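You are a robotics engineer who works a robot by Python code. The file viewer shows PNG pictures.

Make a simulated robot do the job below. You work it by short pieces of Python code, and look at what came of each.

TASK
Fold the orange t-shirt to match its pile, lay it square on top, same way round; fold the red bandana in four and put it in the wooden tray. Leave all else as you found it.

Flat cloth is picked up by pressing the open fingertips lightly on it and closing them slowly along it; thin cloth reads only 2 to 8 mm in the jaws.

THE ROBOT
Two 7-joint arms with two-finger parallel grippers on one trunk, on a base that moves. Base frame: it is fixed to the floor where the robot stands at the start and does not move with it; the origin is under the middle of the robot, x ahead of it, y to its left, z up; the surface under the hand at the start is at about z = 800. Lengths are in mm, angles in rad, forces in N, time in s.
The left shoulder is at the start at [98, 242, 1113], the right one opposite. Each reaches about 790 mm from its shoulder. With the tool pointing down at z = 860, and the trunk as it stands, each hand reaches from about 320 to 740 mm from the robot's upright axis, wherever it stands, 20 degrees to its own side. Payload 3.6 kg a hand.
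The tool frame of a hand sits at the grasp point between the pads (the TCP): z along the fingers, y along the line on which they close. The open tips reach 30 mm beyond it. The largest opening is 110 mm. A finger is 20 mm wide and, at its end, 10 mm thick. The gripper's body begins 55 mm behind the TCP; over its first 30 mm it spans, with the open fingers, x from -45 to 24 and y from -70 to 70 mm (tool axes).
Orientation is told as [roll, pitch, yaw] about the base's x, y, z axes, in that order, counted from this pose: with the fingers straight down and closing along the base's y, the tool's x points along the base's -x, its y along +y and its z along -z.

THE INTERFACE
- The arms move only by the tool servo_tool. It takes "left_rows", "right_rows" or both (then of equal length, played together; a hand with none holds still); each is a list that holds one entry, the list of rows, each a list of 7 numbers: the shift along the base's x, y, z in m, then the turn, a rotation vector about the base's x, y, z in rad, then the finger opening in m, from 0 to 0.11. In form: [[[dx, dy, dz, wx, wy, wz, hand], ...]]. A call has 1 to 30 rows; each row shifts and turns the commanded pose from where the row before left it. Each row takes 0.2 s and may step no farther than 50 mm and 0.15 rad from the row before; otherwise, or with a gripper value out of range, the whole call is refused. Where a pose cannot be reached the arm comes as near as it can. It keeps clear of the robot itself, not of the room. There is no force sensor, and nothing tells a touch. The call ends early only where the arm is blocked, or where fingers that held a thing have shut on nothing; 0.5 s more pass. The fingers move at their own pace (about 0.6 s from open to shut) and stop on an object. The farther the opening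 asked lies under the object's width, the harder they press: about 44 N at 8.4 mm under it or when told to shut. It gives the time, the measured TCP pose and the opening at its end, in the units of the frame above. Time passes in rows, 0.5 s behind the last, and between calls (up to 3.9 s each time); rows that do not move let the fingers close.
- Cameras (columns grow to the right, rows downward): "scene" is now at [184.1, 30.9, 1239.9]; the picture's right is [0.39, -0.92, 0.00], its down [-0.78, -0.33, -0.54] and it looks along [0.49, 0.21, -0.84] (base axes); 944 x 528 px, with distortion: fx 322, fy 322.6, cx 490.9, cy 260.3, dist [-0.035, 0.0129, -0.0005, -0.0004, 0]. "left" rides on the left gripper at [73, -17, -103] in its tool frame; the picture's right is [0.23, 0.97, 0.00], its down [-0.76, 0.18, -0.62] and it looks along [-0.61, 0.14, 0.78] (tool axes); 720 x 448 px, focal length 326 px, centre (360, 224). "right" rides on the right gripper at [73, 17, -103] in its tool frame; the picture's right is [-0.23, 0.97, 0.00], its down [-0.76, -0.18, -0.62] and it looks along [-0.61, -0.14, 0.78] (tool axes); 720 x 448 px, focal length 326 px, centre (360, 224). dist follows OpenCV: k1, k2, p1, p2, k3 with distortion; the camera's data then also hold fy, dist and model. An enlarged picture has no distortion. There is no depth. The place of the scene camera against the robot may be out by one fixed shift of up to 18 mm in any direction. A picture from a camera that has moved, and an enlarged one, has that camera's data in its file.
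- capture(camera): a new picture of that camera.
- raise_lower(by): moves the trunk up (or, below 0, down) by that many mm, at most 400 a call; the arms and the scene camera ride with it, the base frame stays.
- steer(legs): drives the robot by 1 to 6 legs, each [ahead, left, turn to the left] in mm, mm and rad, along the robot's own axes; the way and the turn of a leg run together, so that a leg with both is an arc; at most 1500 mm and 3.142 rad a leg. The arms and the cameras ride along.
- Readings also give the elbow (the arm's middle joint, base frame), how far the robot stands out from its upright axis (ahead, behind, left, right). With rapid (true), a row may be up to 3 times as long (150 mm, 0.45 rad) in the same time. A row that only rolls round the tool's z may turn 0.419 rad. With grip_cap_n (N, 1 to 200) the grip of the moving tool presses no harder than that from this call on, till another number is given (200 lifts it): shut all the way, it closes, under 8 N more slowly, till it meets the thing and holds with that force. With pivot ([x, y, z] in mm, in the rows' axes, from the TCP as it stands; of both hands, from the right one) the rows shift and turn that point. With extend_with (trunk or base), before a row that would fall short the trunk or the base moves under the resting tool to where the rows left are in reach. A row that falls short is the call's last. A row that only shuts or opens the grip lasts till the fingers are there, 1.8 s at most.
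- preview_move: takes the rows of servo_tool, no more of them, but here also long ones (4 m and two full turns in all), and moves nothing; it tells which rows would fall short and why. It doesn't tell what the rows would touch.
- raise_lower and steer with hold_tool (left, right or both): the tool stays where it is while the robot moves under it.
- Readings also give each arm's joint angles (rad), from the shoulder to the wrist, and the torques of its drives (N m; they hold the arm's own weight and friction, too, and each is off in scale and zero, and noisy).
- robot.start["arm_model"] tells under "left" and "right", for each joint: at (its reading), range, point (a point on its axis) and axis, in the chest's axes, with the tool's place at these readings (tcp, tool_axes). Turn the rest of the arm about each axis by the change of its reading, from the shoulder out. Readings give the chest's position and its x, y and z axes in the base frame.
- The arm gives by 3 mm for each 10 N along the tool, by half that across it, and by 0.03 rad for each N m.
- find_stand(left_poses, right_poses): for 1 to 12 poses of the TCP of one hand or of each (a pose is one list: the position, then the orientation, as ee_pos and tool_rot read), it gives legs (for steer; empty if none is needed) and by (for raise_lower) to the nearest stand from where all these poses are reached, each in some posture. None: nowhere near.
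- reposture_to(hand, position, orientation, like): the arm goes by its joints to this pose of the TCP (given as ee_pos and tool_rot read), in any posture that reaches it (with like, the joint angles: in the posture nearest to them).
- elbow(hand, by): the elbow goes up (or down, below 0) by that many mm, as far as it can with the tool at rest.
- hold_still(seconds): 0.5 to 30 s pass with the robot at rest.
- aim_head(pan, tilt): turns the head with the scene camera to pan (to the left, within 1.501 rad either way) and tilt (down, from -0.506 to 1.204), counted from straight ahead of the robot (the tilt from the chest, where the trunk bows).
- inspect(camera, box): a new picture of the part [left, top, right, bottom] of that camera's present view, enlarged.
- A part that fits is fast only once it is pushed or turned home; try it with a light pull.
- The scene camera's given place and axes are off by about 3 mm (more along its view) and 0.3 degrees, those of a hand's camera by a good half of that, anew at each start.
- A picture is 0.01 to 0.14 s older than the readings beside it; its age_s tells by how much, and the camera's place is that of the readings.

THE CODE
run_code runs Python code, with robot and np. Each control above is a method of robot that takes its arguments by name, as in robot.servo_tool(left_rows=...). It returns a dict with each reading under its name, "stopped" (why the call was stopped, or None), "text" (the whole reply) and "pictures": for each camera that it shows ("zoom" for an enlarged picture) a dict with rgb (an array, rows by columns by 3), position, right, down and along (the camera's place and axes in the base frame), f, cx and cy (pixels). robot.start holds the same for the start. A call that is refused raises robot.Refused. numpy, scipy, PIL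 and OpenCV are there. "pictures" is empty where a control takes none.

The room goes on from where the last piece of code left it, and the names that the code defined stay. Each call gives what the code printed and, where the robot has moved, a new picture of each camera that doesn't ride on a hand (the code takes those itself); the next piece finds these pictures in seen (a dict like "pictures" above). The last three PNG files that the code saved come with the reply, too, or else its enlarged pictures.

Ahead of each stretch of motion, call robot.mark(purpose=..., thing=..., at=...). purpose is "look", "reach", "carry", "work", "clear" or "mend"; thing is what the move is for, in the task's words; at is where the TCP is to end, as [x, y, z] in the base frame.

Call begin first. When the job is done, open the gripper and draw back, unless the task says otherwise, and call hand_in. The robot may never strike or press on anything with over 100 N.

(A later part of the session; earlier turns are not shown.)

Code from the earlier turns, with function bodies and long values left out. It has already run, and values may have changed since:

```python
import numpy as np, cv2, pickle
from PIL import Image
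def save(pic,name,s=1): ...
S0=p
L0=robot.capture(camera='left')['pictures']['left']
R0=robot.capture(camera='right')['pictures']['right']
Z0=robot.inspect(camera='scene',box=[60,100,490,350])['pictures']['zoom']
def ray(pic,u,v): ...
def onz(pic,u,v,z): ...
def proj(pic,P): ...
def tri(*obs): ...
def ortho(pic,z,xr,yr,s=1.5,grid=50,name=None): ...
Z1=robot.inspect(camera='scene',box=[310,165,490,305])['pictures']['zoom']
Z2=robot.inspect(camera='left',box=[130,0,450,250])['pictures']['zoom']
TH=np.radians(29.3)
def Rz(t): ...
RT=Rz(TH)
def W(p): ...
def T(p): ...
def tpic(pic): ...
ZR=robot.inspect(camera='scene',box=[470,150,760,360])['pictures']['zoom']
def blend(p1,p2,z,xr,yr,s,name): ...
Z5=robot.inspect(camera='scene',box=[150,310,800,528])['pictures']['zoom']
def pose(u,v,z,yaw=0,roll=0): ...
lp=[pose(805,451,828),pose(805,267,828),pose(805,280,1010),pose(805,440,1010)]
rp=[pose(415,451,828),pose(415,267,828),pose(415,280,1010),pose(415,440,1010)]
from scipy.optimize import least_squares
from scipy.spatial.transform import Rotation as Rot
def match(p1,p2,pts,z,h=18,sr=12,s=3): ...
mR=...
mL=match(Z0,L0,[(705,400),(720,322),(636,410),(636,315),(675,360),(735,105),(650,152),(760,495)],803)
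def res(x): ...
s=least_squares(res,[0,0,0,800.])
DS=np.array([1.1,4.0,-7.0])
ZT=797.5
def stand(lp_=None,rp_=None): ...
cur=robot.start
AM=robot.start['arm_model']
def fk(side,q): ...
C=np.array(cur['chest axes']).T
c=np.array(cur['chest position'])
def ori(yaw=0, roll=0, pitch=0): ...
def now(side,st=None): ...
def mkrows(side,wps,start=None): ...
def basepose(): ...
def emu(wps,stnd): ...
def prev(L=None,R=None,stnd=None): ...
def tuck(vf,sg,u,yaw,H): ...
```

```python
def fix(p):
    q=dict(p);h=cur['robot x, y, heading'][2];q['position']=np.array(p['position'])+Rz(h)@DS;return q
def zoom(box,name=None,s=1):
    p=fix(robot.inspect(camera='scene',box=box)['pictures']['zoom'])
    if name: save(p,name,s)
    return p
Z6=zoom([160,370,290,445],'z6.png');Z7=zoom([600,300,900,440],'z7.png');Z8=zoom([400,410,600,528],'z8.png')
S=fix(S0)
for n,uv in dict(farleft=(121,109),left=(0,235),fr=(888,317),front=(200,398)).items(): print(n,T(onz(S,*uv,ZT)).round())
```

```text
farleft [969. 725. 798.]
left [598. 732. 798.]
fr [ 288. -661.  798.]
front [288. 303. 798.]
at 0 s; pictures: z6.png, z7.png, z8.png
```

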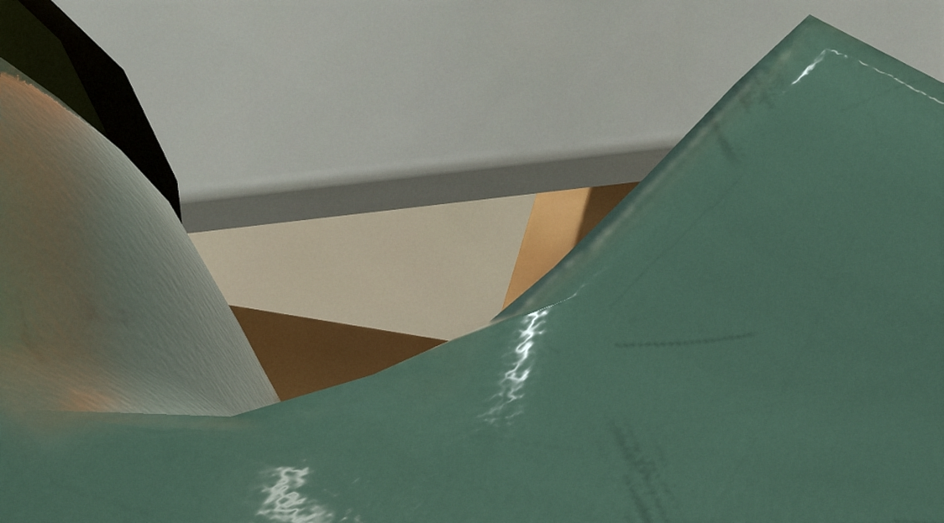

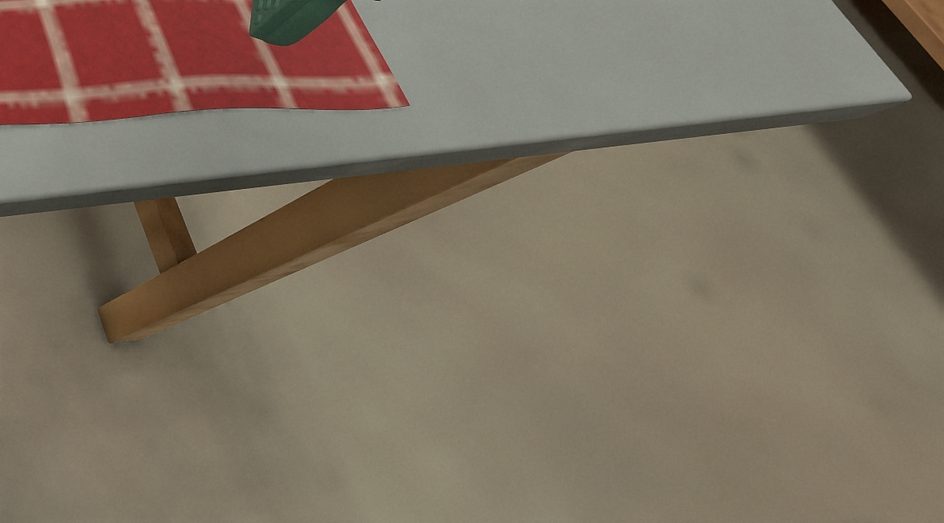

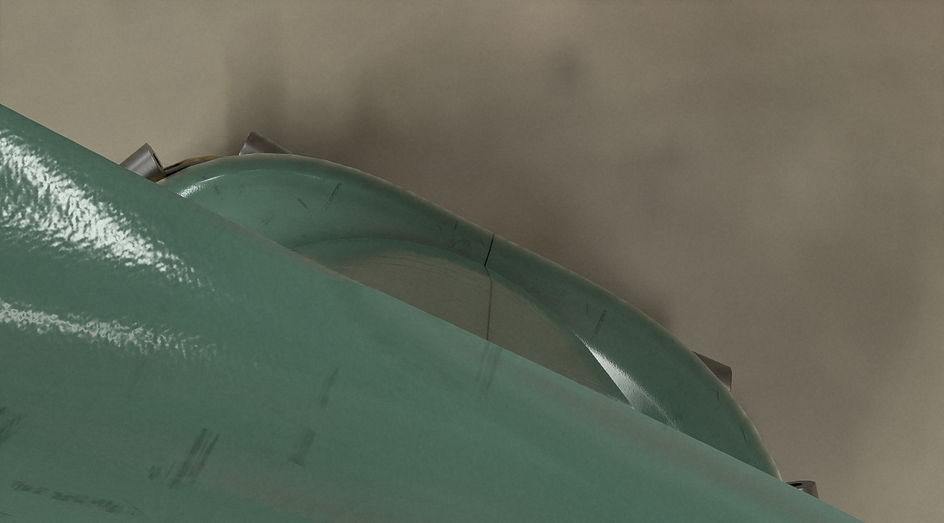

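```python
Z0f=fix(Z0);Z1f=fix(Z1)
for n,uv in dict(hemR=(538,441),hemL=(45,488),pitL=(203,207),slL=(134,155),slL2=(149,219),slR=(702,114),slR2=(633,183),neckL=(404,66),neckR=(503,66),shL=(300,96),shR=(597,80)).items(): print(n,T(onz(Z0f,*uv,ZT+3)).round())
for n,a,b in [('near collar corner',(697,366),(110,155)),('near neck',(744,281),(135,247)),('far neck',(705,112),(245,383)),('far fold',(232,121),(581,322)),('far shoulder',(640,57),(305,420)),('bottom collar corner',(699,433),(130,115))]:
    P,e=tri((Z1f,*a),(Z2,*b));print(n,T(P).round(),e)
a=ortho(tpic(Z1f),826,(380,660),(-100,220),2.2);b=ortho(tpic(Z2),826,(380,660),(-100,220),2.2)
Image.fromarray(np.hstack([a,b])).save('o.png')
def tuck(vf,sg,u,yaw,H,tl):
    return [((u,vf,900),ori(yaw),50),((u,vf,827),ori(yaw),50),((u,vf-sg*H,828+H),ori(yaw),0),((u,vf-sg*10,832),ori(yaw,-sg*tl),0),((u,vf,900),ori(yaw,0),30)]
for stnd in [(100,475,-36),(110,475,-40),(120,465,-42)]:
    for vf,sg in((447,1),(269,-1)):
        print(stnd,vf,prev(L=tuck(vf,sg,800,0,178,12),R=tuck(vf,sg,425,0,140,12),stnd=stnd)['text'])
```

```text
hemR [394. 188. 800.]
hemL [397. 512. 800.]
pitL [656. 525. 800.]
slL [733. 620. 800.]
slL2 [646. 565. 800.]
slR [731.  96. 800.]
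slR2 [643. 152. 800.]
neckL [842. 410. 800.]
neckR [830. 307. 800.]
shL [804. 499. 800.]
shR [796. 207. 800.]
near collar corner [430. -41. 830.] [3.2, 3.2]
near neck [474. -64. 824.] [2.5, 2.5]
far neck [573. -54. 825.] [1.9, 1.9]
far fold [588. 162. 829.] [2.2, 2.2]
far shoulder [606. -27. 832.] [0.9, 0.9]
bottom collar corner [418. -39. 798.] [2.4, 2.4]
(100, 475, -36) 447 right hand would fall short: row 4 (row 4: joint 2 at its end (1 is at the shoulder); short by 10.0 mm and 0.017 rad; another posture of the arm reaches the last pose; with extend_with the robot looks for a place from which the rows are in reach)
(100, 475, -36) 269 left hand would fall short: row 4 (row 4: the arm is stretched; short by 13.0 mm and 0.017 rad; another posture of the arm reaches the last pose; with extend_with the robot looks for a place from which the rows are in reach)
(110, 475, -40) 447 right hand would fall short: row 1, 2, 3, 4, 5 (row 1: the arm would meet the robot's body; short by 100.0 mm and 0.279 rad; the last pose is in reach with the trunk moved by 50.0 mm; with extend_with the robot looks for a place from which the rows are in reach)
(110, 475, -40) 269 every row is in reach
(120, 465, -42) 447 right hand would fall short: row 1, 2, 3, 4, 5 (row 1: the arm would meet the robot's body; short by 136.0 mm and 0.384 rad; the last pose is in reach with the trunk moved by 100.0 mm; with extend_with the robot looks for a place from which the rows are in reach)
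(120, 465, -42) 269 right hand would fall short: row 3, 4 (row 3: the arm would meet the robot's body; short by 61.0 mm and 0.0 rad; another posture of the arm reaches the last pose; with extend_with the robot looks for a place from which the rows are in reach)
at 0 s; pictures: scene, o.png
```

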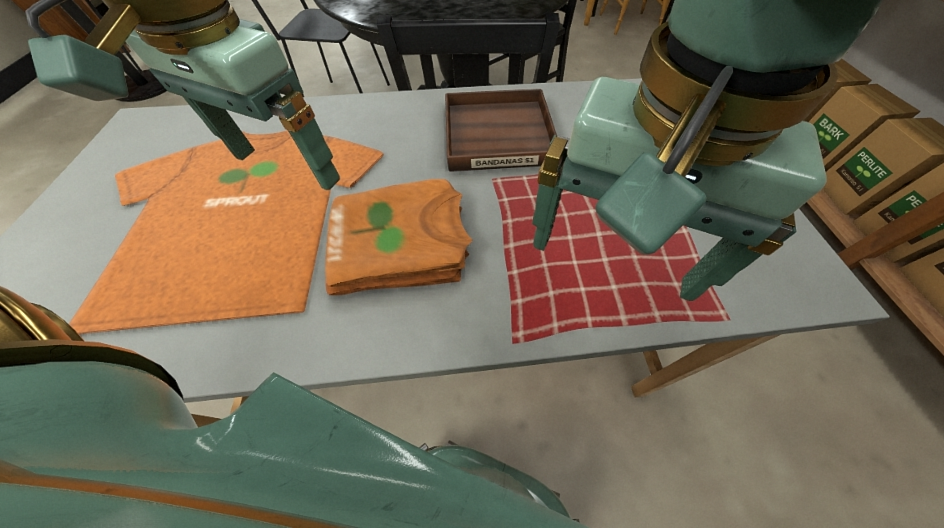

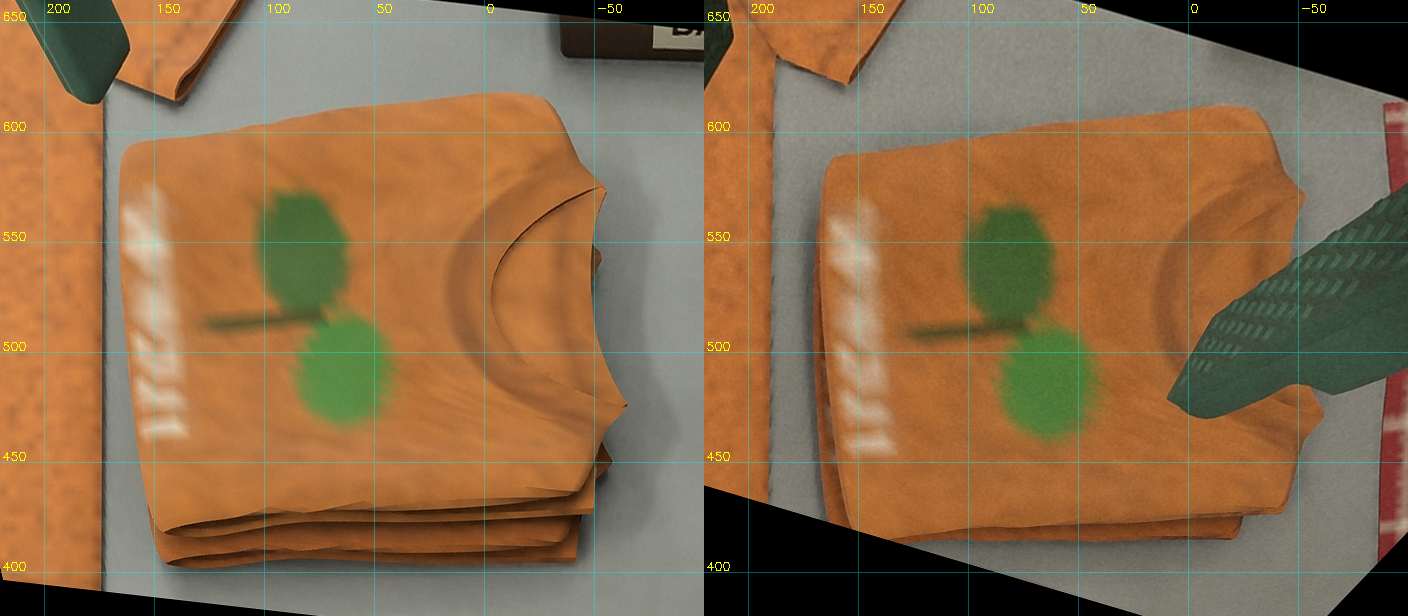

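```python
UF,UN=800,420
def cone(vf,sg,df,dn,tf=0,tn=0,z0=827,g=0,st=2):
    al=np.arctan((df-dn)/(UF-UN));out=[]
    for u,d,t,e in((UF,df,tf,st),(UN,dn,tn,-st)):
        p=np.array([u+e-d*np.cos(al)*np.sin(al),vf-sg*d*np.cos(al)**2,z0+d*np.cos(al)])
        out.append((p,ori(-sg*np.degrees(al)*.6,-sg*t),g))
    return out
def path(vf,sg,tf,tn):
    L=[((UF,vf,900),ori(),50),((UF,vf,827),ori(),50)];R=[((UN,vf,900),ori(),50),((UN,vf,827),ori(),50)]
    for a in [(90,60,10,5),(175,120,18,15),(90,60,18,15),(6,6,tf,tn)]:
        l,r=cone(vf,sg,*a);L.append(l);R.append(r)
    return L,R
for stnd in [(80,480,-33),(85,490,-35),(70,480,-35),(95,480,-35),(80,470,-31)]:
    L,R=path(445,1,18,10);print(stnd,'f1',prev(L,R,stnd)['text'][:260])
for stnd in [(85,490,-35),(100,420,-35),(90,400,-35),(100,400,-33),(110,410,-33)]:
    L,R=path(269,-1,15,15);print(stnd,'f2',prev(L,R,stnd)['text'][:260])
```

```text
(80, 480, -33) f1 every row is in reach
(85, 490, -35) f1 every row is in reach
(70, 480, -35) f1 right hand would fall short: row 6 (row 6: joint 2 at its end (1 is at the shoulder); short by 5.0 mm and 0.0 rad; the last pose is in reach with the trunk moved by 50.0 mm; with extend_with the robot looks for a place from which the rows are in reach)
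(95, 480, -35) f1 every row is in reach
(80, 470, -31) f1 every row is in reach
(85, 490, -35) f2 left hand would fall short: row 1, 2, 6 (row 1: the arm is stretched; short by 10.0 mm and 0.017 rad; the last pose is in reach with the trunk moved by -100.0 mm; with extend_with the robot looks for a place from which the rows are in reach)
(100, 420, -35) f2 right hand would fall short: row 4, 5 (row 4: the arm would meet the robot's body; short by 59.0 mm and 0.122 rad; another posture of the arm reaches the last pose; with extend_with the robot looks for a place from which the rows are in reach)
(90, 400, -35) f2 right hand would fall short: row 4 (row 4: the arm would meet the robot's body; short by 36.0 mm and 0.07 rad; another posture of the arm reaches the last pose; with extend_with the robot looks for a place from which the rows are in reach)
(100, 400, -33) f2 right hand would fall short: row 4, 5 (row 4: the arm would meet the robot's body; short by 82.0 mm and 0.175 rad; another posture of the arm reaches the last pose; with extend_with the robot looks for a place from which the rows are in reach)
(110, 410, -33) f2 right hand would fall short: row 3, 4, 5 (row 3: the arm would meet the robot's body; short by 20.0 mm and 0.017 rad; another posture of the arm reaches the last pose; with extend_with the robot looks for a place from which the rows are in reach)
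at 0 s; pictures: scene
```

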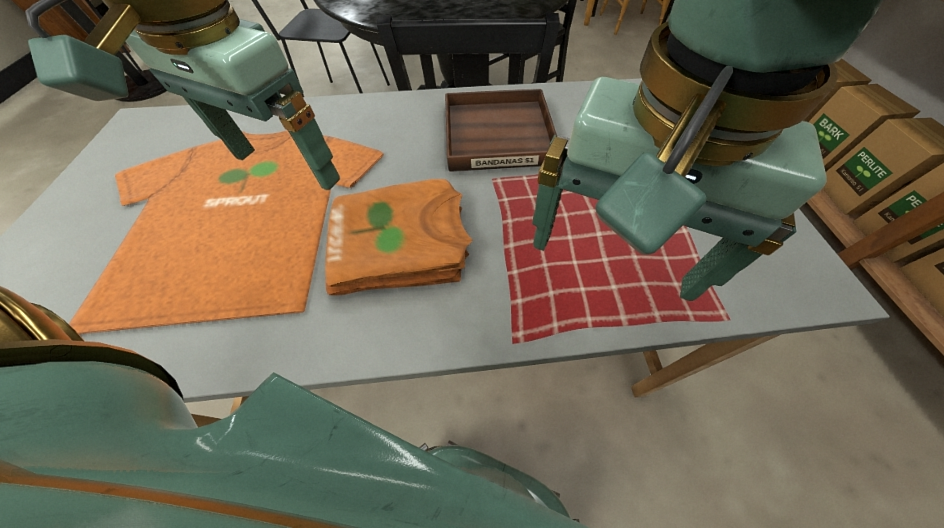

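```python
for stnd in [(95,470,-35),(95,460,-34),(100,465,-33),(90,450,-34),(80,430,-34),(70,400,-34),(85,440,-36)]:
    L,R=path(445,1,18,6);a=prev(L,R,stnd)['text'][:150]
    L,R=path(269,-1,8,15);print(stnd,a,'|',prev(L,R,stnd)['text'][:150])
```

```text
(95, 470, -35) right hand would fall short: row 5, 6 (row 5: the arm would meet the robot's body; short by 55.0 mm and 0.035 rad; another posture of the arm reaches  | left hand would fall short: row 6 (row 6: the arm is stretched; short by 21.0 mm and 0.035 rad; the last pose is in reach with the trunk moved by -150
(95, 460, -34) right hand would fall short: row 4, 5, 6 (row 4: the arm would meet the robot's body; short by 72.0 mm and 0.157 rad; another posture of the arm reach | left hand would fall short: row 6 (row 6: the arm is stretched; short by 18.0 mm and 0.017 rad; the last pose is in reach with the trunk moved by -150
(100, 465, -33) right hand would fall short: row 1, 2, 3, 4, 5, 6 (row 1: the arm would meet the robot's body; short by 55.0 mm and 0.14 rad; another posture of the a | left hand would fall short: row 6 (row 6: the arm is stretched; short by 24.0 mm and 0.035 rad; the last pose is in reach with the trunk moved by -150
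(90, 450, -34) right hand would fall short: row 6 (row 6: joint 2 at its end (1 is at the shoulder); short by 21.0 mm and 0.035 rad; the last pose is in reach with t | left hand would fall short: row 6 (row 6: the arm is stretched; short by 15.0 mm and 0.017 rad; the last pose is in reach with the trunk moved by -150
(80, 430, -34) right hand would fall short: row 1, 2, 3, 5, 6 (row 1: joint 2 at its end (1 is at the shoulder); short by 27.0 mm and 0.07 rad; no clear posture reac | left hand would fall short: row 6 (row 6: the arm is stretched; short by 7.0 mm and 0.0 rad; the last pose is in reach with the trunk moved by -100.0 
(70, 400, -34) right hand would fall short: row 1, 2, 3, 5, 6 (row 1: joint 2 at its end (1 is at the shoulder); short by 63.0 mm and 0.14 rad; no clear posture reac | every row is in reach
(85, 440, -36) right hand would fall short: row 1, 2, 3, 5, 6 (row 1: joint 2 at its end (1 is at the shoulder); short by 26.0 mm and 0.07 rad; no clear posture reac | every row is in reach
at 0 s; pictures: scene
```

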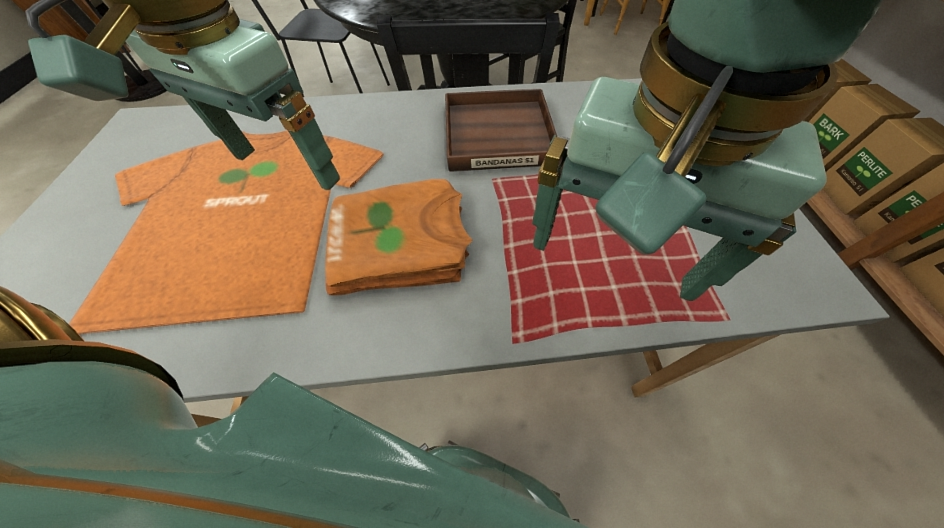

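```python
def upd(r):
    global cur
    cur=r
    if r.get('stopped'): print('STOPPED',r['stopped'])
    return r
def show():
    for sd in('left','right'):
        p,R=now(sd);print(sd,p.round(1),np.round(Rot.from_matrix(R).as_euler('zxy',degrees=True),1),'gap',cur[sd+'_finger_gap'],'q',cur[sd+'_joint angles'])
    print('base',np.round(basepose(),1),'t',cur['t'])
def drive(u,v,h,**kw):
    u0,v0,h0=basepose();th=np.radians(h-h0)
    d=Rz(-np.radians(h0)-th/2)@np.array([u-u0,v-v0,0])/np.sinc(th/2/np.pi)
    r=upd(robot.steer(legs=[[float(d[0]),float(d[1]),float(th)]],**kw));return r
def mark(p,thing,at): robot.mark(purpose=p,thing=thing,at=[float(x) for x in W(at).round()])
mark('reach','orange t-shirt',(800,445,827))
r=drive(82,488,-33);print(r['text']);show()
```

```text
t: 4.0
left_ee_pos: [188.6, 801.6, 1023.2]
left_tool_rot: [0.002, 0.003, -0.058]
left_finger_gap: 109.9
left_joint angles: [2.749, 1.47, -2.168, 2.347, 2.67, -2.206, 1.655]
left_joint torques: [3.42, -8.33, 7.0, -0.74, -0.12, -0.22, 0.07]
left_elbow: [-1.1, 1011.1, 1149.0]
right_ee_pos: [176.6, 450.4, 1040.4]
right_tool_rot: [-0.005, -0.002, -0.047]
right_finger_gap: 109.9
right_joint angles: [2.354, 0.232, -1.686, 2.028, 2.571, -1.637, 2.196]
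right_joint torques: [9.0, 3.26, 6.17, -1.63, 0.15, 0.05, -0.13]
right_elbow: [174.9, 166.0, 1276.0]
trunk travel left (down, up): [-230.0, 533.0]
robot x, y, heading: [-172.7, 467.5, -0.053]
stands out: [430.0, 310.0, 620.0, 340.0]
chest position: [-92.9, 464.9, 1117.4]
chest axes: [[0.9749, -0.0489, -0.2173], [0.0501, 0.9987, 0.0001], [0.217, -0.011, 0.9761]]
head pan, tilt: [0.398, 1.005]
left [ 556.8  606.8 1023.2] [-32.6   0.2   0.1] gap 109.9 q [2.749, 1.47, -2.168, 2.347, 2.67, -2.206, 1.655]
right [ 374.4  306.4 1040.4] [-32.   -0.3   0.1] gap 109.9 q [2.354, 0.232, -1.686, 2.028, 2.571, -1.637, 2.196]
base [ 78.2 492.2 -32.3] t 4.0
at 4 s; pictures: scene
```

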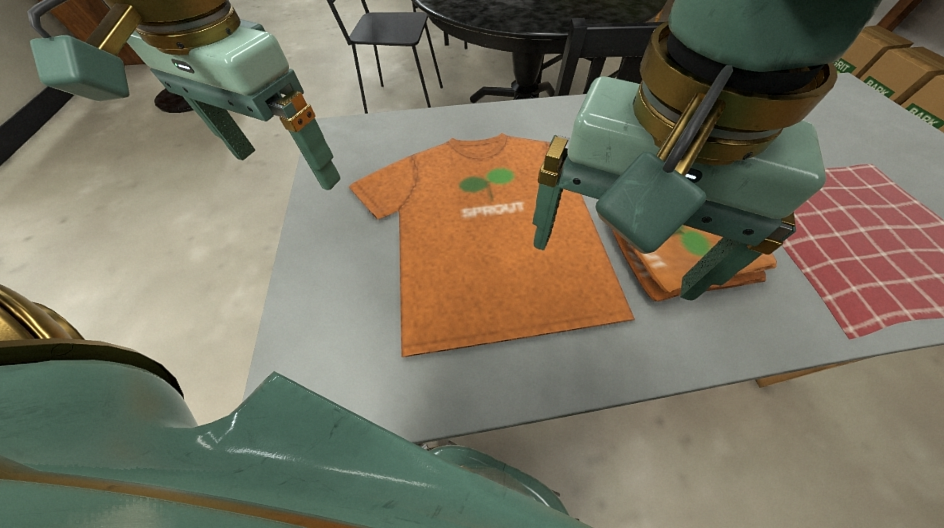

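```python
def cap(c): 
    p=robot.capture(camera=c)['pictures'][c]
    return fix(p) if c=='scene' else p
ZA=zoom([330,115,680,375]);Ra=cap('right');La=cap('left')
a=ortho(tpic(ZA),800.5,(360,880),(150,660),1.4);b=ortho(tpic(Ra),800.5,(360,880),(150,660),1.4)
Image.fromarray(np.hstack([a,b])).save('o.png')
ortho(tpic(La),800.5,(360,880),(150,660),1.4,name='o2.png')
L,R=path(445,1,18,10);print(prev(L,R)['text'])
```

```text
every row is in reach
at 4 s; pictures: scene, o.png, o2.png
```

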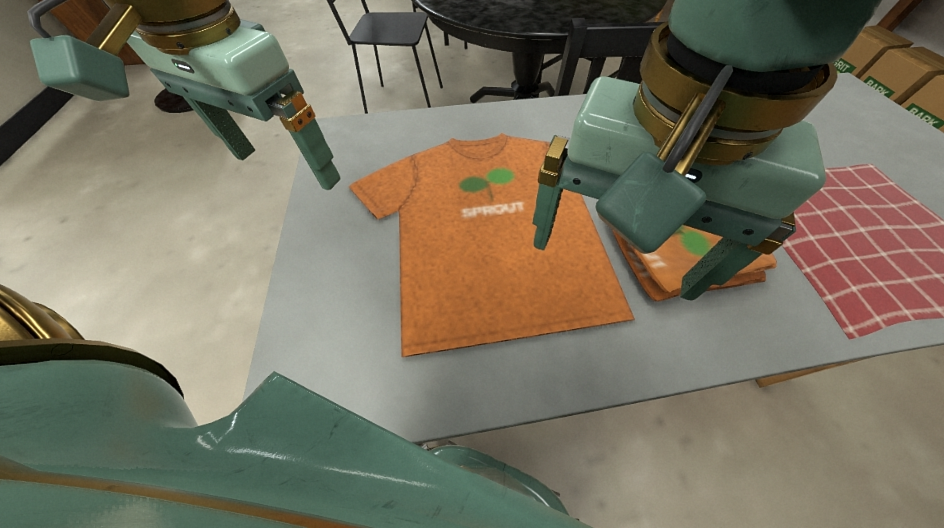

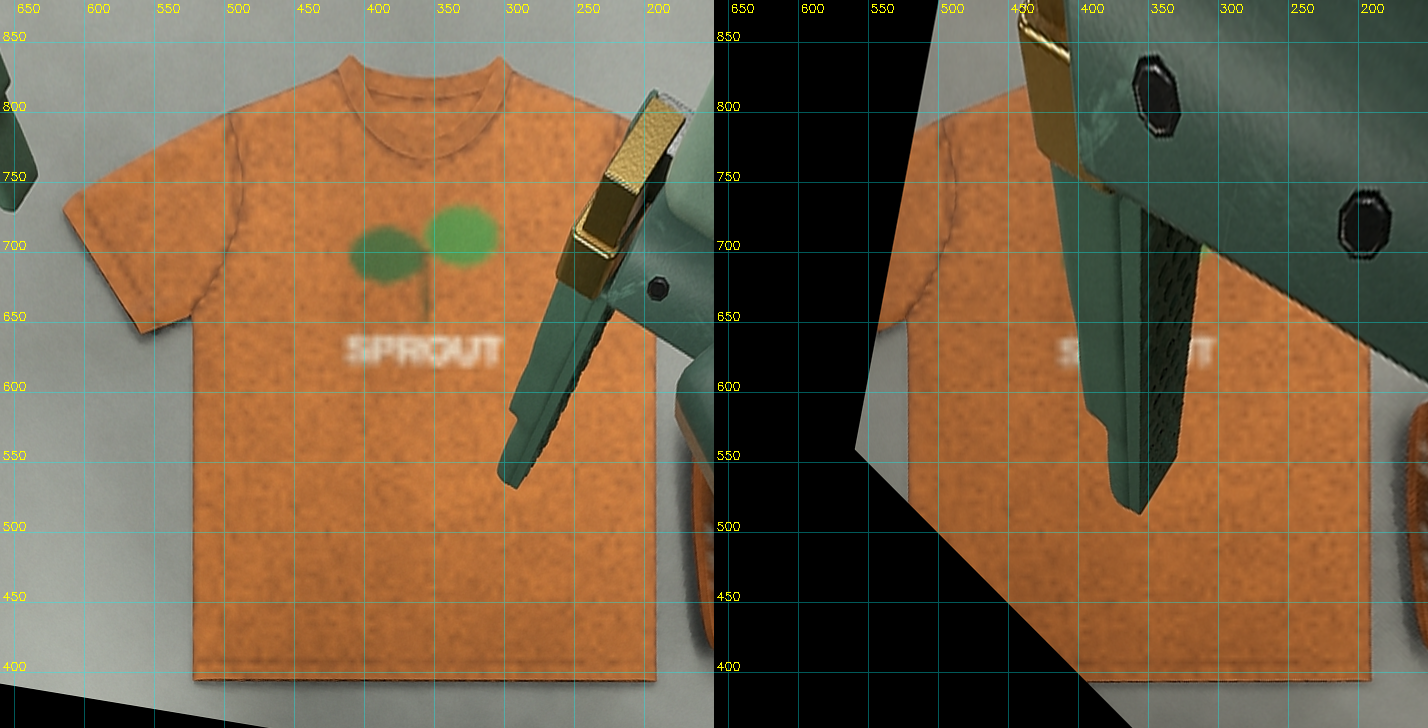

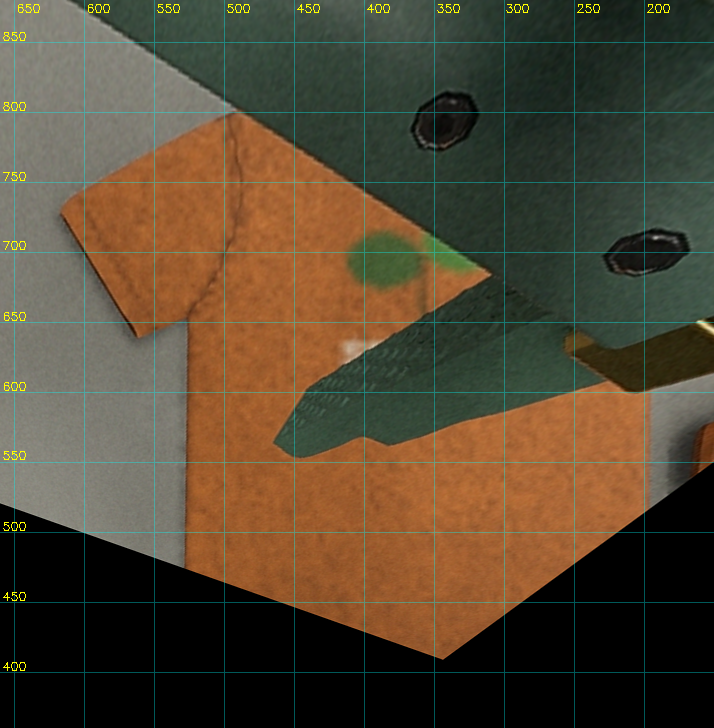

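```python
from scipy.spatial.transform import Slerp
CMD={}
def resync():
    for sd in('left','right'):
        p,R=now(sd);CMD[sd]=(p,R,CMD[sd][2] if sd in CMD else 110)
resync()
def dense(st,wps,ns):
    out=[];p,R,g=st
    for (q,S,h),n in zip(wps,ns):
        q=np.array(q,float);rv=Rot.from_matrix(S@R.T).as_rotvec()
        for i in range(1,n+1):
            t=i/n;out.append((p+(q-p)*t,Rot.from_rotvec(rv*t).as_matrix()@R,g+(h-g)*t))
        p,R,g=q,S,h
    return out
def go(L=None,R=None,ns=None,step=40,dry=False,**kw):
    W_={sd:w for sd,w in(('left',L),('right',R)) if w}
    k=len(next(iter(W_.values())));auto=[1]*k
    for sd,w in W_.items():
        p,Q,_=CMD[sd]
        for i,(q,S,g) in enumerate(w):
            stp=step[i] if isinstance(step,(list,tuple)) else step
            auto[i]=max(auto[i],int(np.ceil(np.linalg.norm(np.array(q)-p)/stp)),int(np.ceil(Rot.from_matrix(S@Q.T).magnitude()/.14)));p,Q=np.array(q,float),S
    ns=[max(a,b) for a,b in zip(auto,ns or auto)]
    D={sd:dense(CMD[sd],w,ns) for sd,w in W_.items()};N=sum(ns)
    for i in range(0,N,30):
        a={sd+'_rows':[mkrows(sd,d[i:i+30],CMD[sd][:2])] for sd,d in D.items()}
        if dry: print(N,robot.preview_move(**a)['text']);return
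        r=upd(robot.servo_tool(**a,**kw))
        for sd,d in D.items(): CMD[sd]=d[i:i+30][-1]
        if r['stopped']: print(r['text']);return r
    for sd in D: print(sd,'err',(now(sd)[0]-CMD[sd][0]).round(1),'gap',cur[sd+'_finger_gap'],'tq',cur[sd+'_joint torques'])
    return r
UF,UN=795,418
mark('reach','orange t-shirt',(UF,446,827))
r=go([((UF-15,452,900),ori(),50),((UF,446,840),ori(),50)],[((UN,436,900),ori(),50),((UN,446,840),ori(),50)],step=[42,25])
show()
La=cap('left');Ra=cap('right');save(La,'l.png',1.4);save(Ra,'r.png',1.4)
```

```text
left err [-0.7  0.9  0.7] gap 50.0 tq [11.2, -0.12, 6.88, -0.67, -0.07, -0.28, 0.06]
right err [-0.4 -0.1 -0.2] gap 50.0 tq [9.11, 1.41, 6.98, 0.3, 0.16, -0.01, -0.14]
left [794.3 446.9 840.7] [0.2 0.1 0.1] gap 50.0 q [1.868, 0.646, -2.058, 1.061, 2.272, -1.454, 1.333]
right [417.6 445.9 839.8] [-0.2 -0.1  0.2] gap 50.0 q [1.829, -0.295, -1.864, 1.672, 2.018, -1.504, 1.84]
base [ 78.  492.2 -32.3] t 7.3
at 7 s; pictures: scene, l.png, r.png
```

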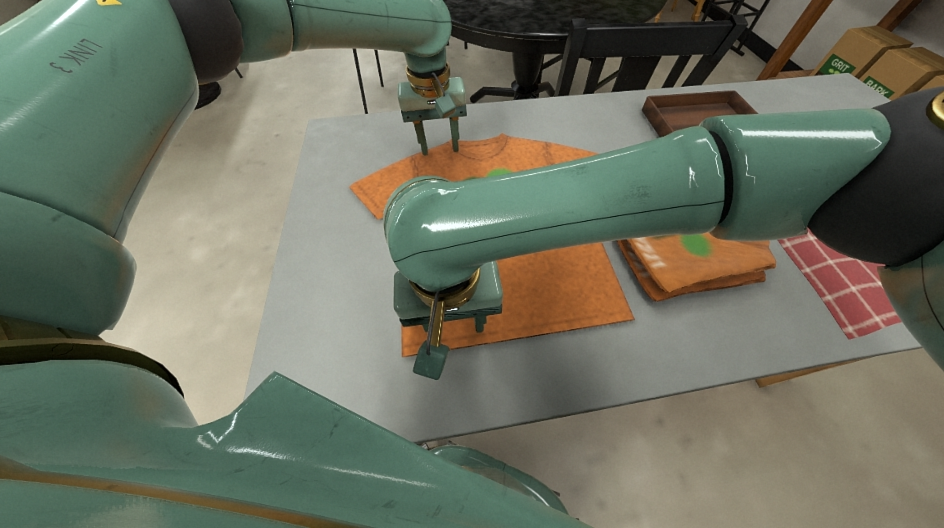

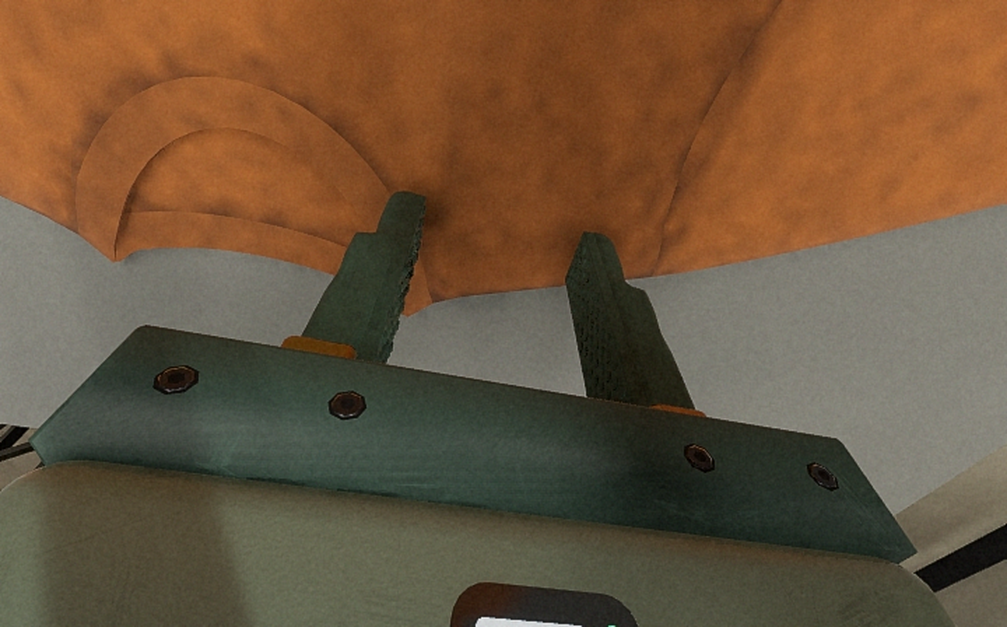

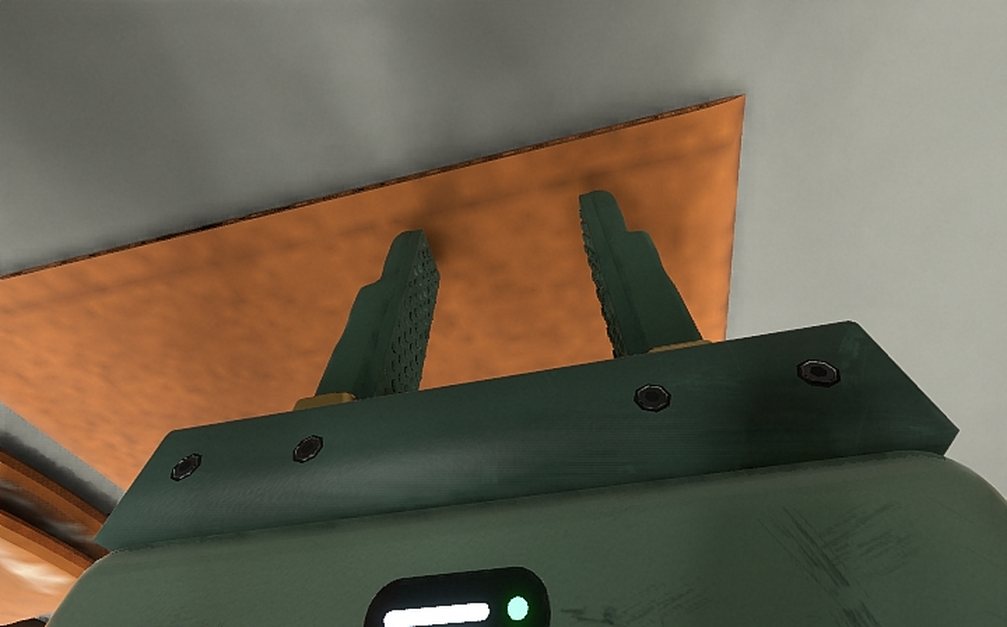

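```python
for z in(797,800,803):
    a=T(onz(La,117/1.4,260/1.4,z));b=T(onz(La,410/1.4,315/1.4,z));print(z,a.round(1),b.round(1),T(onz(Ra,745/1.4,95/1.4,z)).round(1))
r=go([((UF,446,827),ori(),50)],[((UN,446,827),ori(),50)],ns=[4])
La=cap('left');Ra=cap('right');save(La,'l.png',1.4);save(Ra,'r.png',1.4)
```

```text
797 [844.4 308.7 797. ] [845.8 418.5 797. ] [394.8 524.4 797. ]
800 [841.9 311.1 800. ] [843.2 418.7 800. ] [393.8 523.1 800. ]
803 [839.4 313.6 803. ] [840.7 418.9 803. ] [392.8 521.8 803. ]
left err [-0.6  0.1  4.3] gap 50.0 tq [9.19, -0.89, 4.99, -0.39, -0.04, -0.09, 0.09]
right err [-0.1 -0.5  3.7] gap 50.0 tq [7.54, -0.29, 4.02, 0.56, 0.32, 0.24, -0.09]
at 9 s; pictures: scene, l.png, r.png
```

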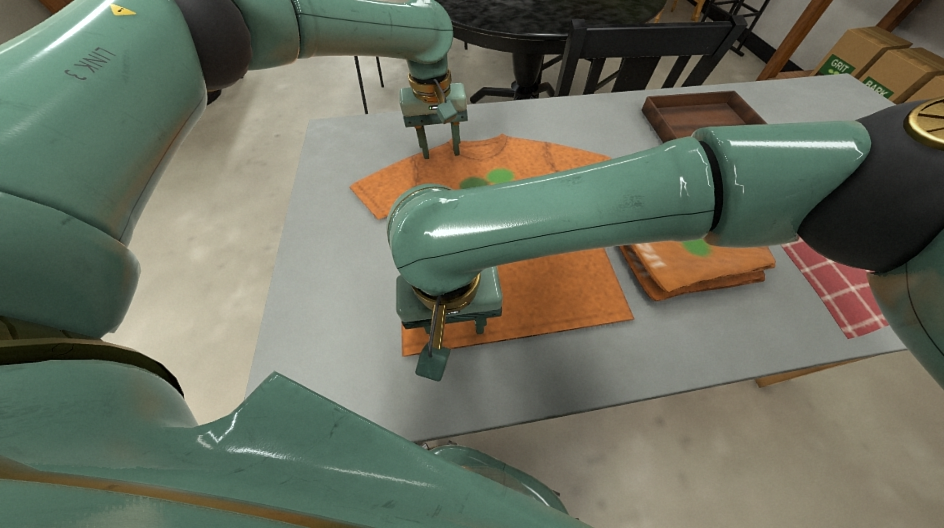

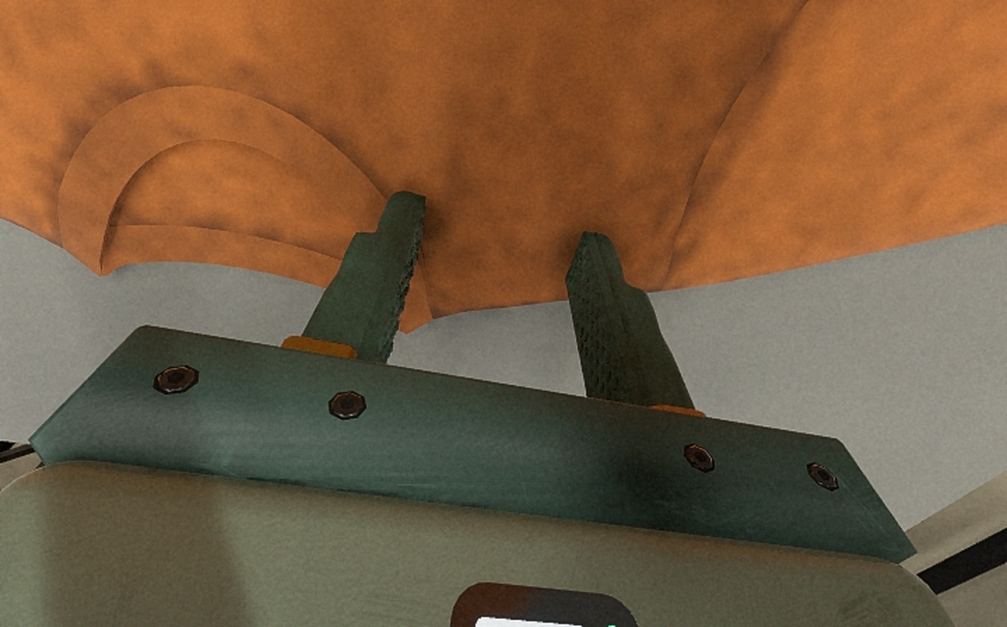

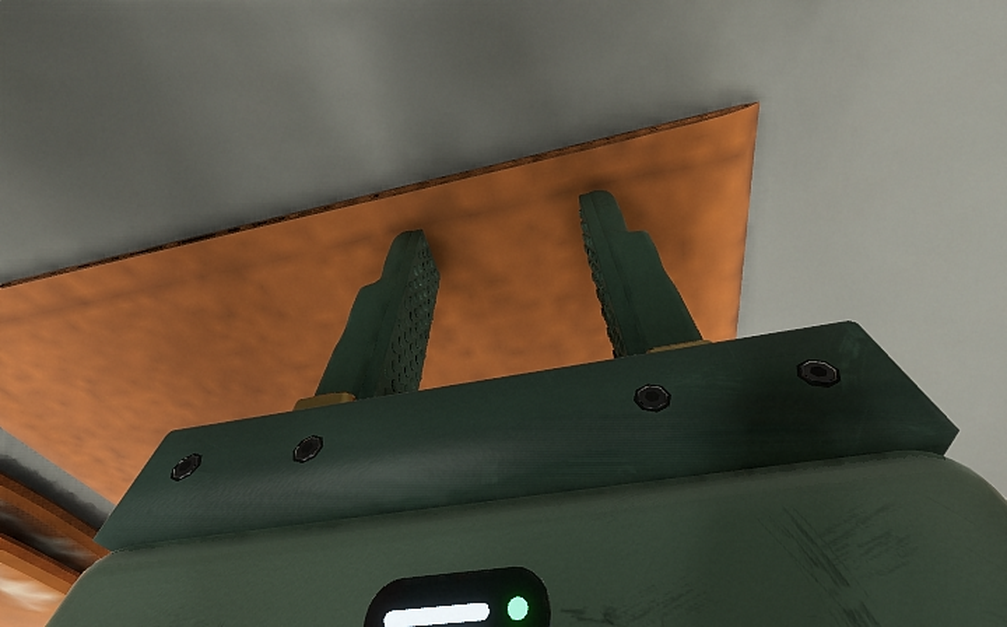

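```python
def hands(s=1.4):
    global La,Ra
    La=cap('left');Ra=cap('right')
    Image.fromarray(np.hstack([La['rgb'],Ra['rgb']])).save('h.png')
mark('work','orange t-shirt',(UF,446,827))
r=go([((UF,446,827),ori(),0)]*2,[((UN,446,827),ori(),0)]*2,ns=[10,2])
hands();ZA=zoom([330,115,680,375],'z.png')
```

```text
left err [-0.7  0.   4.4] gap 5.6 tq [8.65, -0.03, 4.91, -0.59, -0.33, -0.23, 0.08]
right err [-0.2  0.6  3.7] gap 5.9 tq [7.38, 0.5, 4.17, 0.57, 0.24, 0.07, -0.13]
at 18 s; pictures: scene, h.png, z.png
```

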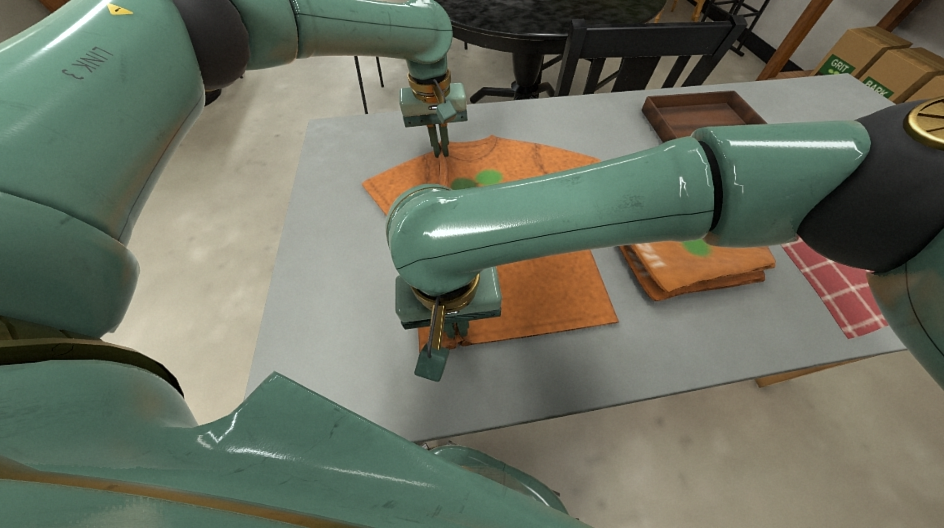

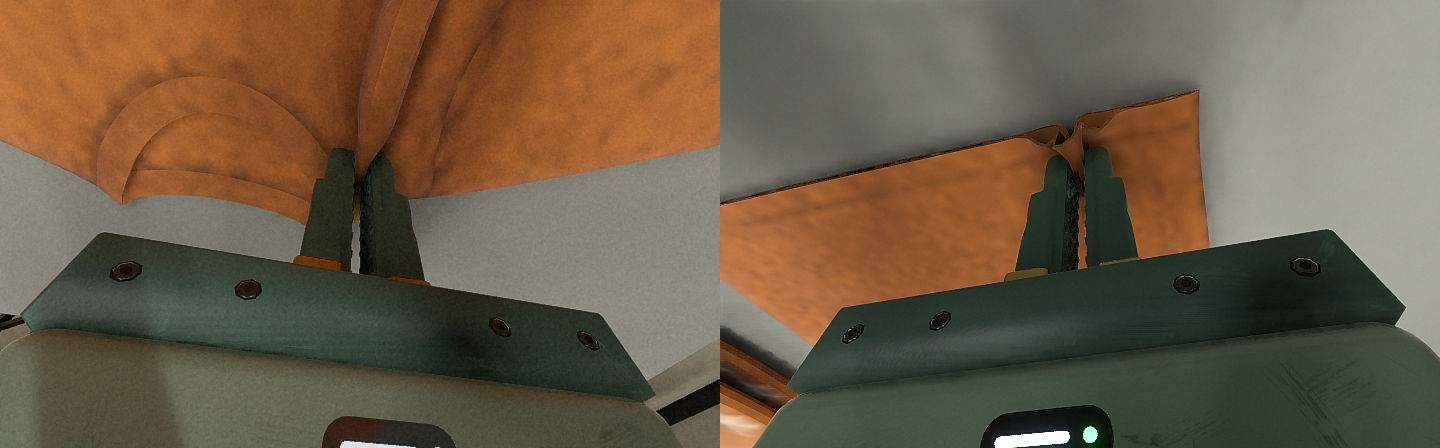

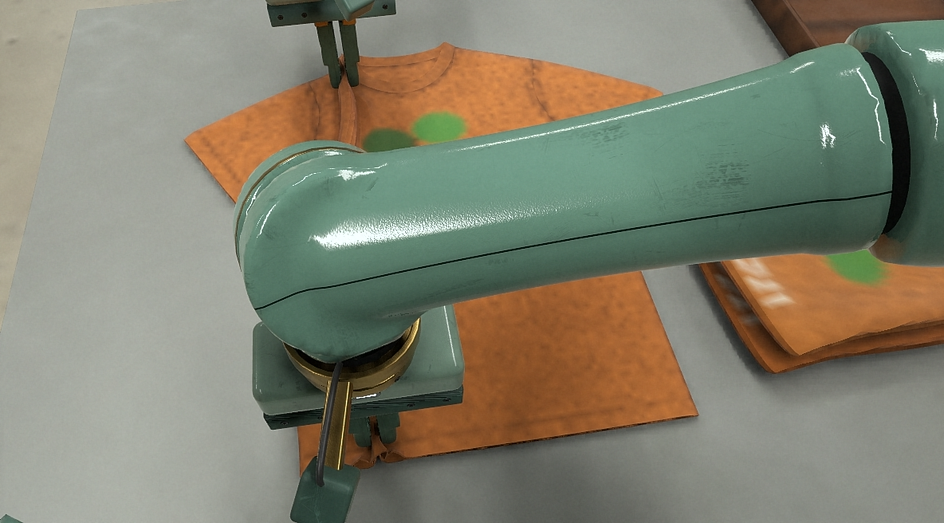

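```python
def tipw(p,R,g): return (np.array(p,float)+R@np.array([0,0,30.]),R,g)
def cone(vf,sg,df,dn,tf=0,tn=0,z0=801,g=0,st=2,out=0):
    al=np.arctan((df-dn)/(UF-UN));o=[]
    for u,d,t,e in((UF,df,tf,st),(UN,dn,tn,-st)):
        p=np.array([u+e-d*np.cos(al)*np.sin(al),vf+sg*out-sg*d*np.cos(al)**2,z0+d*np.cos(al)])
        o.append(tipw(p,ori(-sg*np.degrees(al)*.6,-sg*t),g))
    return o
def seq(vf,sg,items):
    w=[cone(vf,sg,*a[:4],**(a[4] if len(a)>4 else {})) for a in items];return [x[0] for x in w],[x[1] for x in w]
up=[(15,15,0,0,dict(out=10,st=1)),(90,62,8,4,dict(out=10)),(172,112,16,10,dict(out=5))]
dn=[(90,60,18,10,dict(out=10)),(35,30,18,8,dict(out=12)),(6,6,18,6,dict(out=8))]
L,R=seq(446,1,up+dn);go(L,R,dry=True,step=45)
L,R=seq(446,1,up)
mark('work','orange t-shirt',L[-1][0])
r=go(L,R,step=[10,22,22])
hands();ZA=zoom([330,60,700,400],'z.png')
```

```text
13 every row is in reach
left err [0.1 1.1 0.8] gap 3.8 tq [12.0, -0.05, 7.08, -0.82, -0.05, 0.28, 0.05]
right err [0.5 1.  0.8] gap 3.5 tq [9.67, 3.07, 6.08, -0.7, 0.31, -0.08, -0.1]
at 22 s; pictures: scene, h.png, z.png
```

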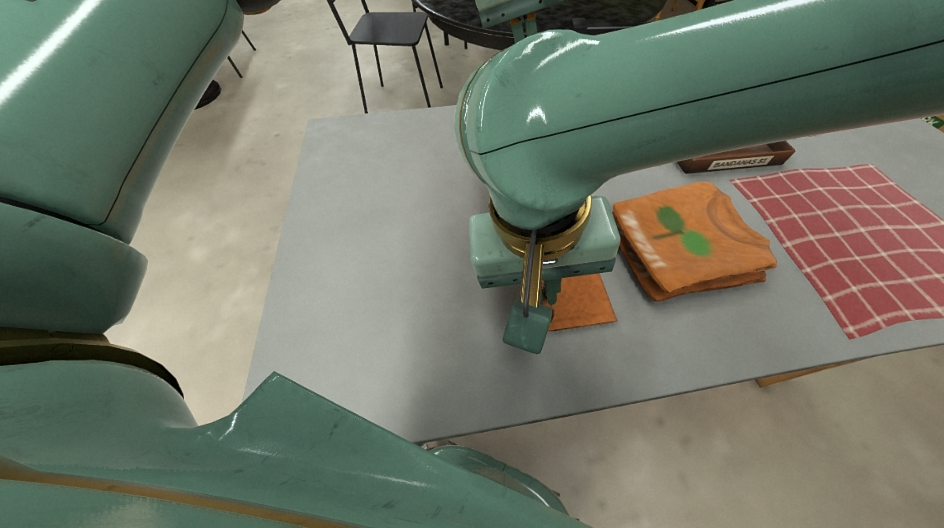

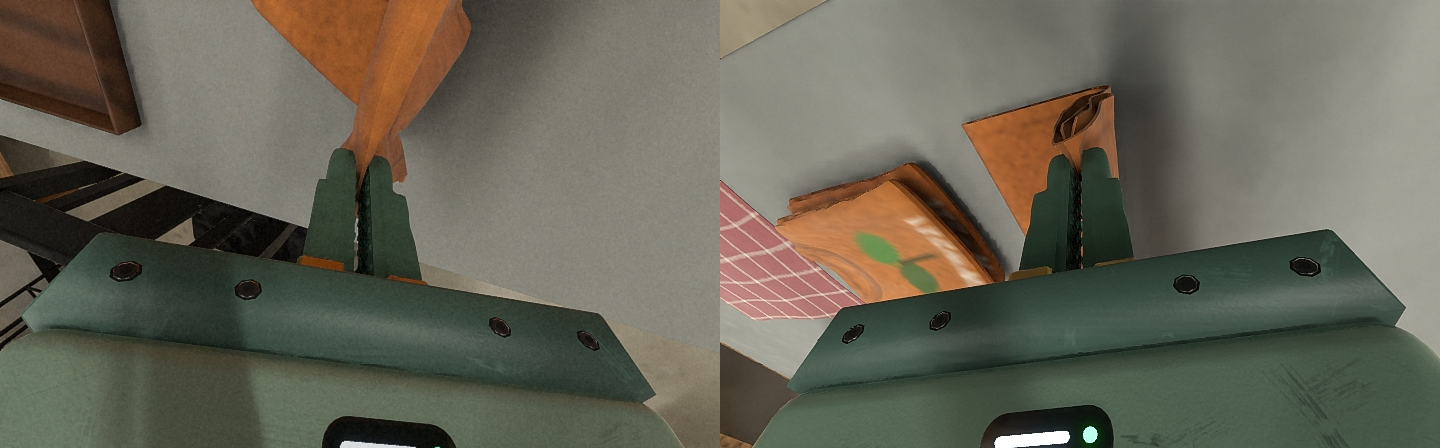

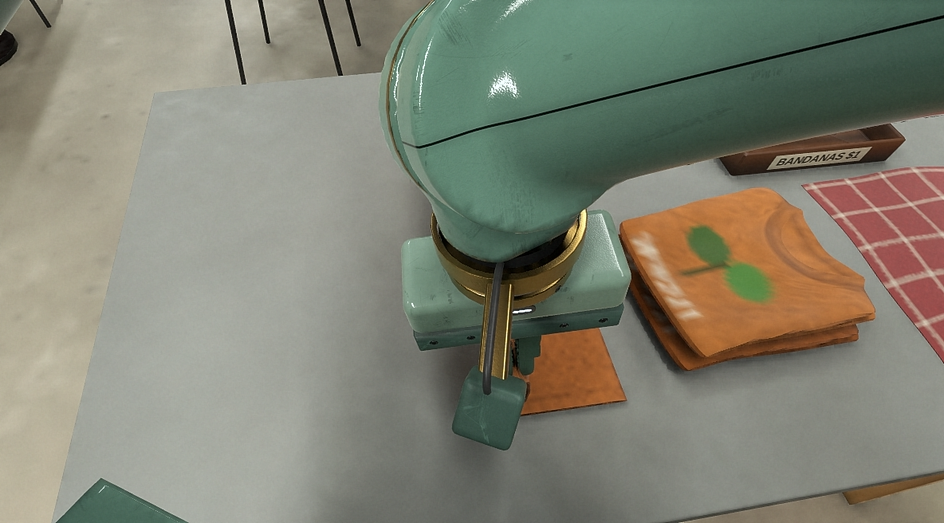

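```python
save(robot.inspect(camera='left',box=[220,0,560,220])['pictures']['zoom'],'zl.png');save(robot.inspect(camera='right',box=[220,40,480,220])['pictures']['zoom'],'zr.png')
L,R=seq(446,1,dn)
mark('work','orange t-shirt',L[-1][0])
r=go(L,R,step=[18,15,12])
hands()
```

```text
left err [-1.   1.4  1. ] gap 4.2 tq [9.77, 0.42, 7.99, -0.35, -0.05, 0.1, 0.08]
right err [0.9 0.6 1.3] gap 3.5 tq [7.84, 1.28, 5.98, 0.63, 0.27, 0.2, -0.09]
at 26 s; pictures: scene, zl.png, zr.png, h.png
```

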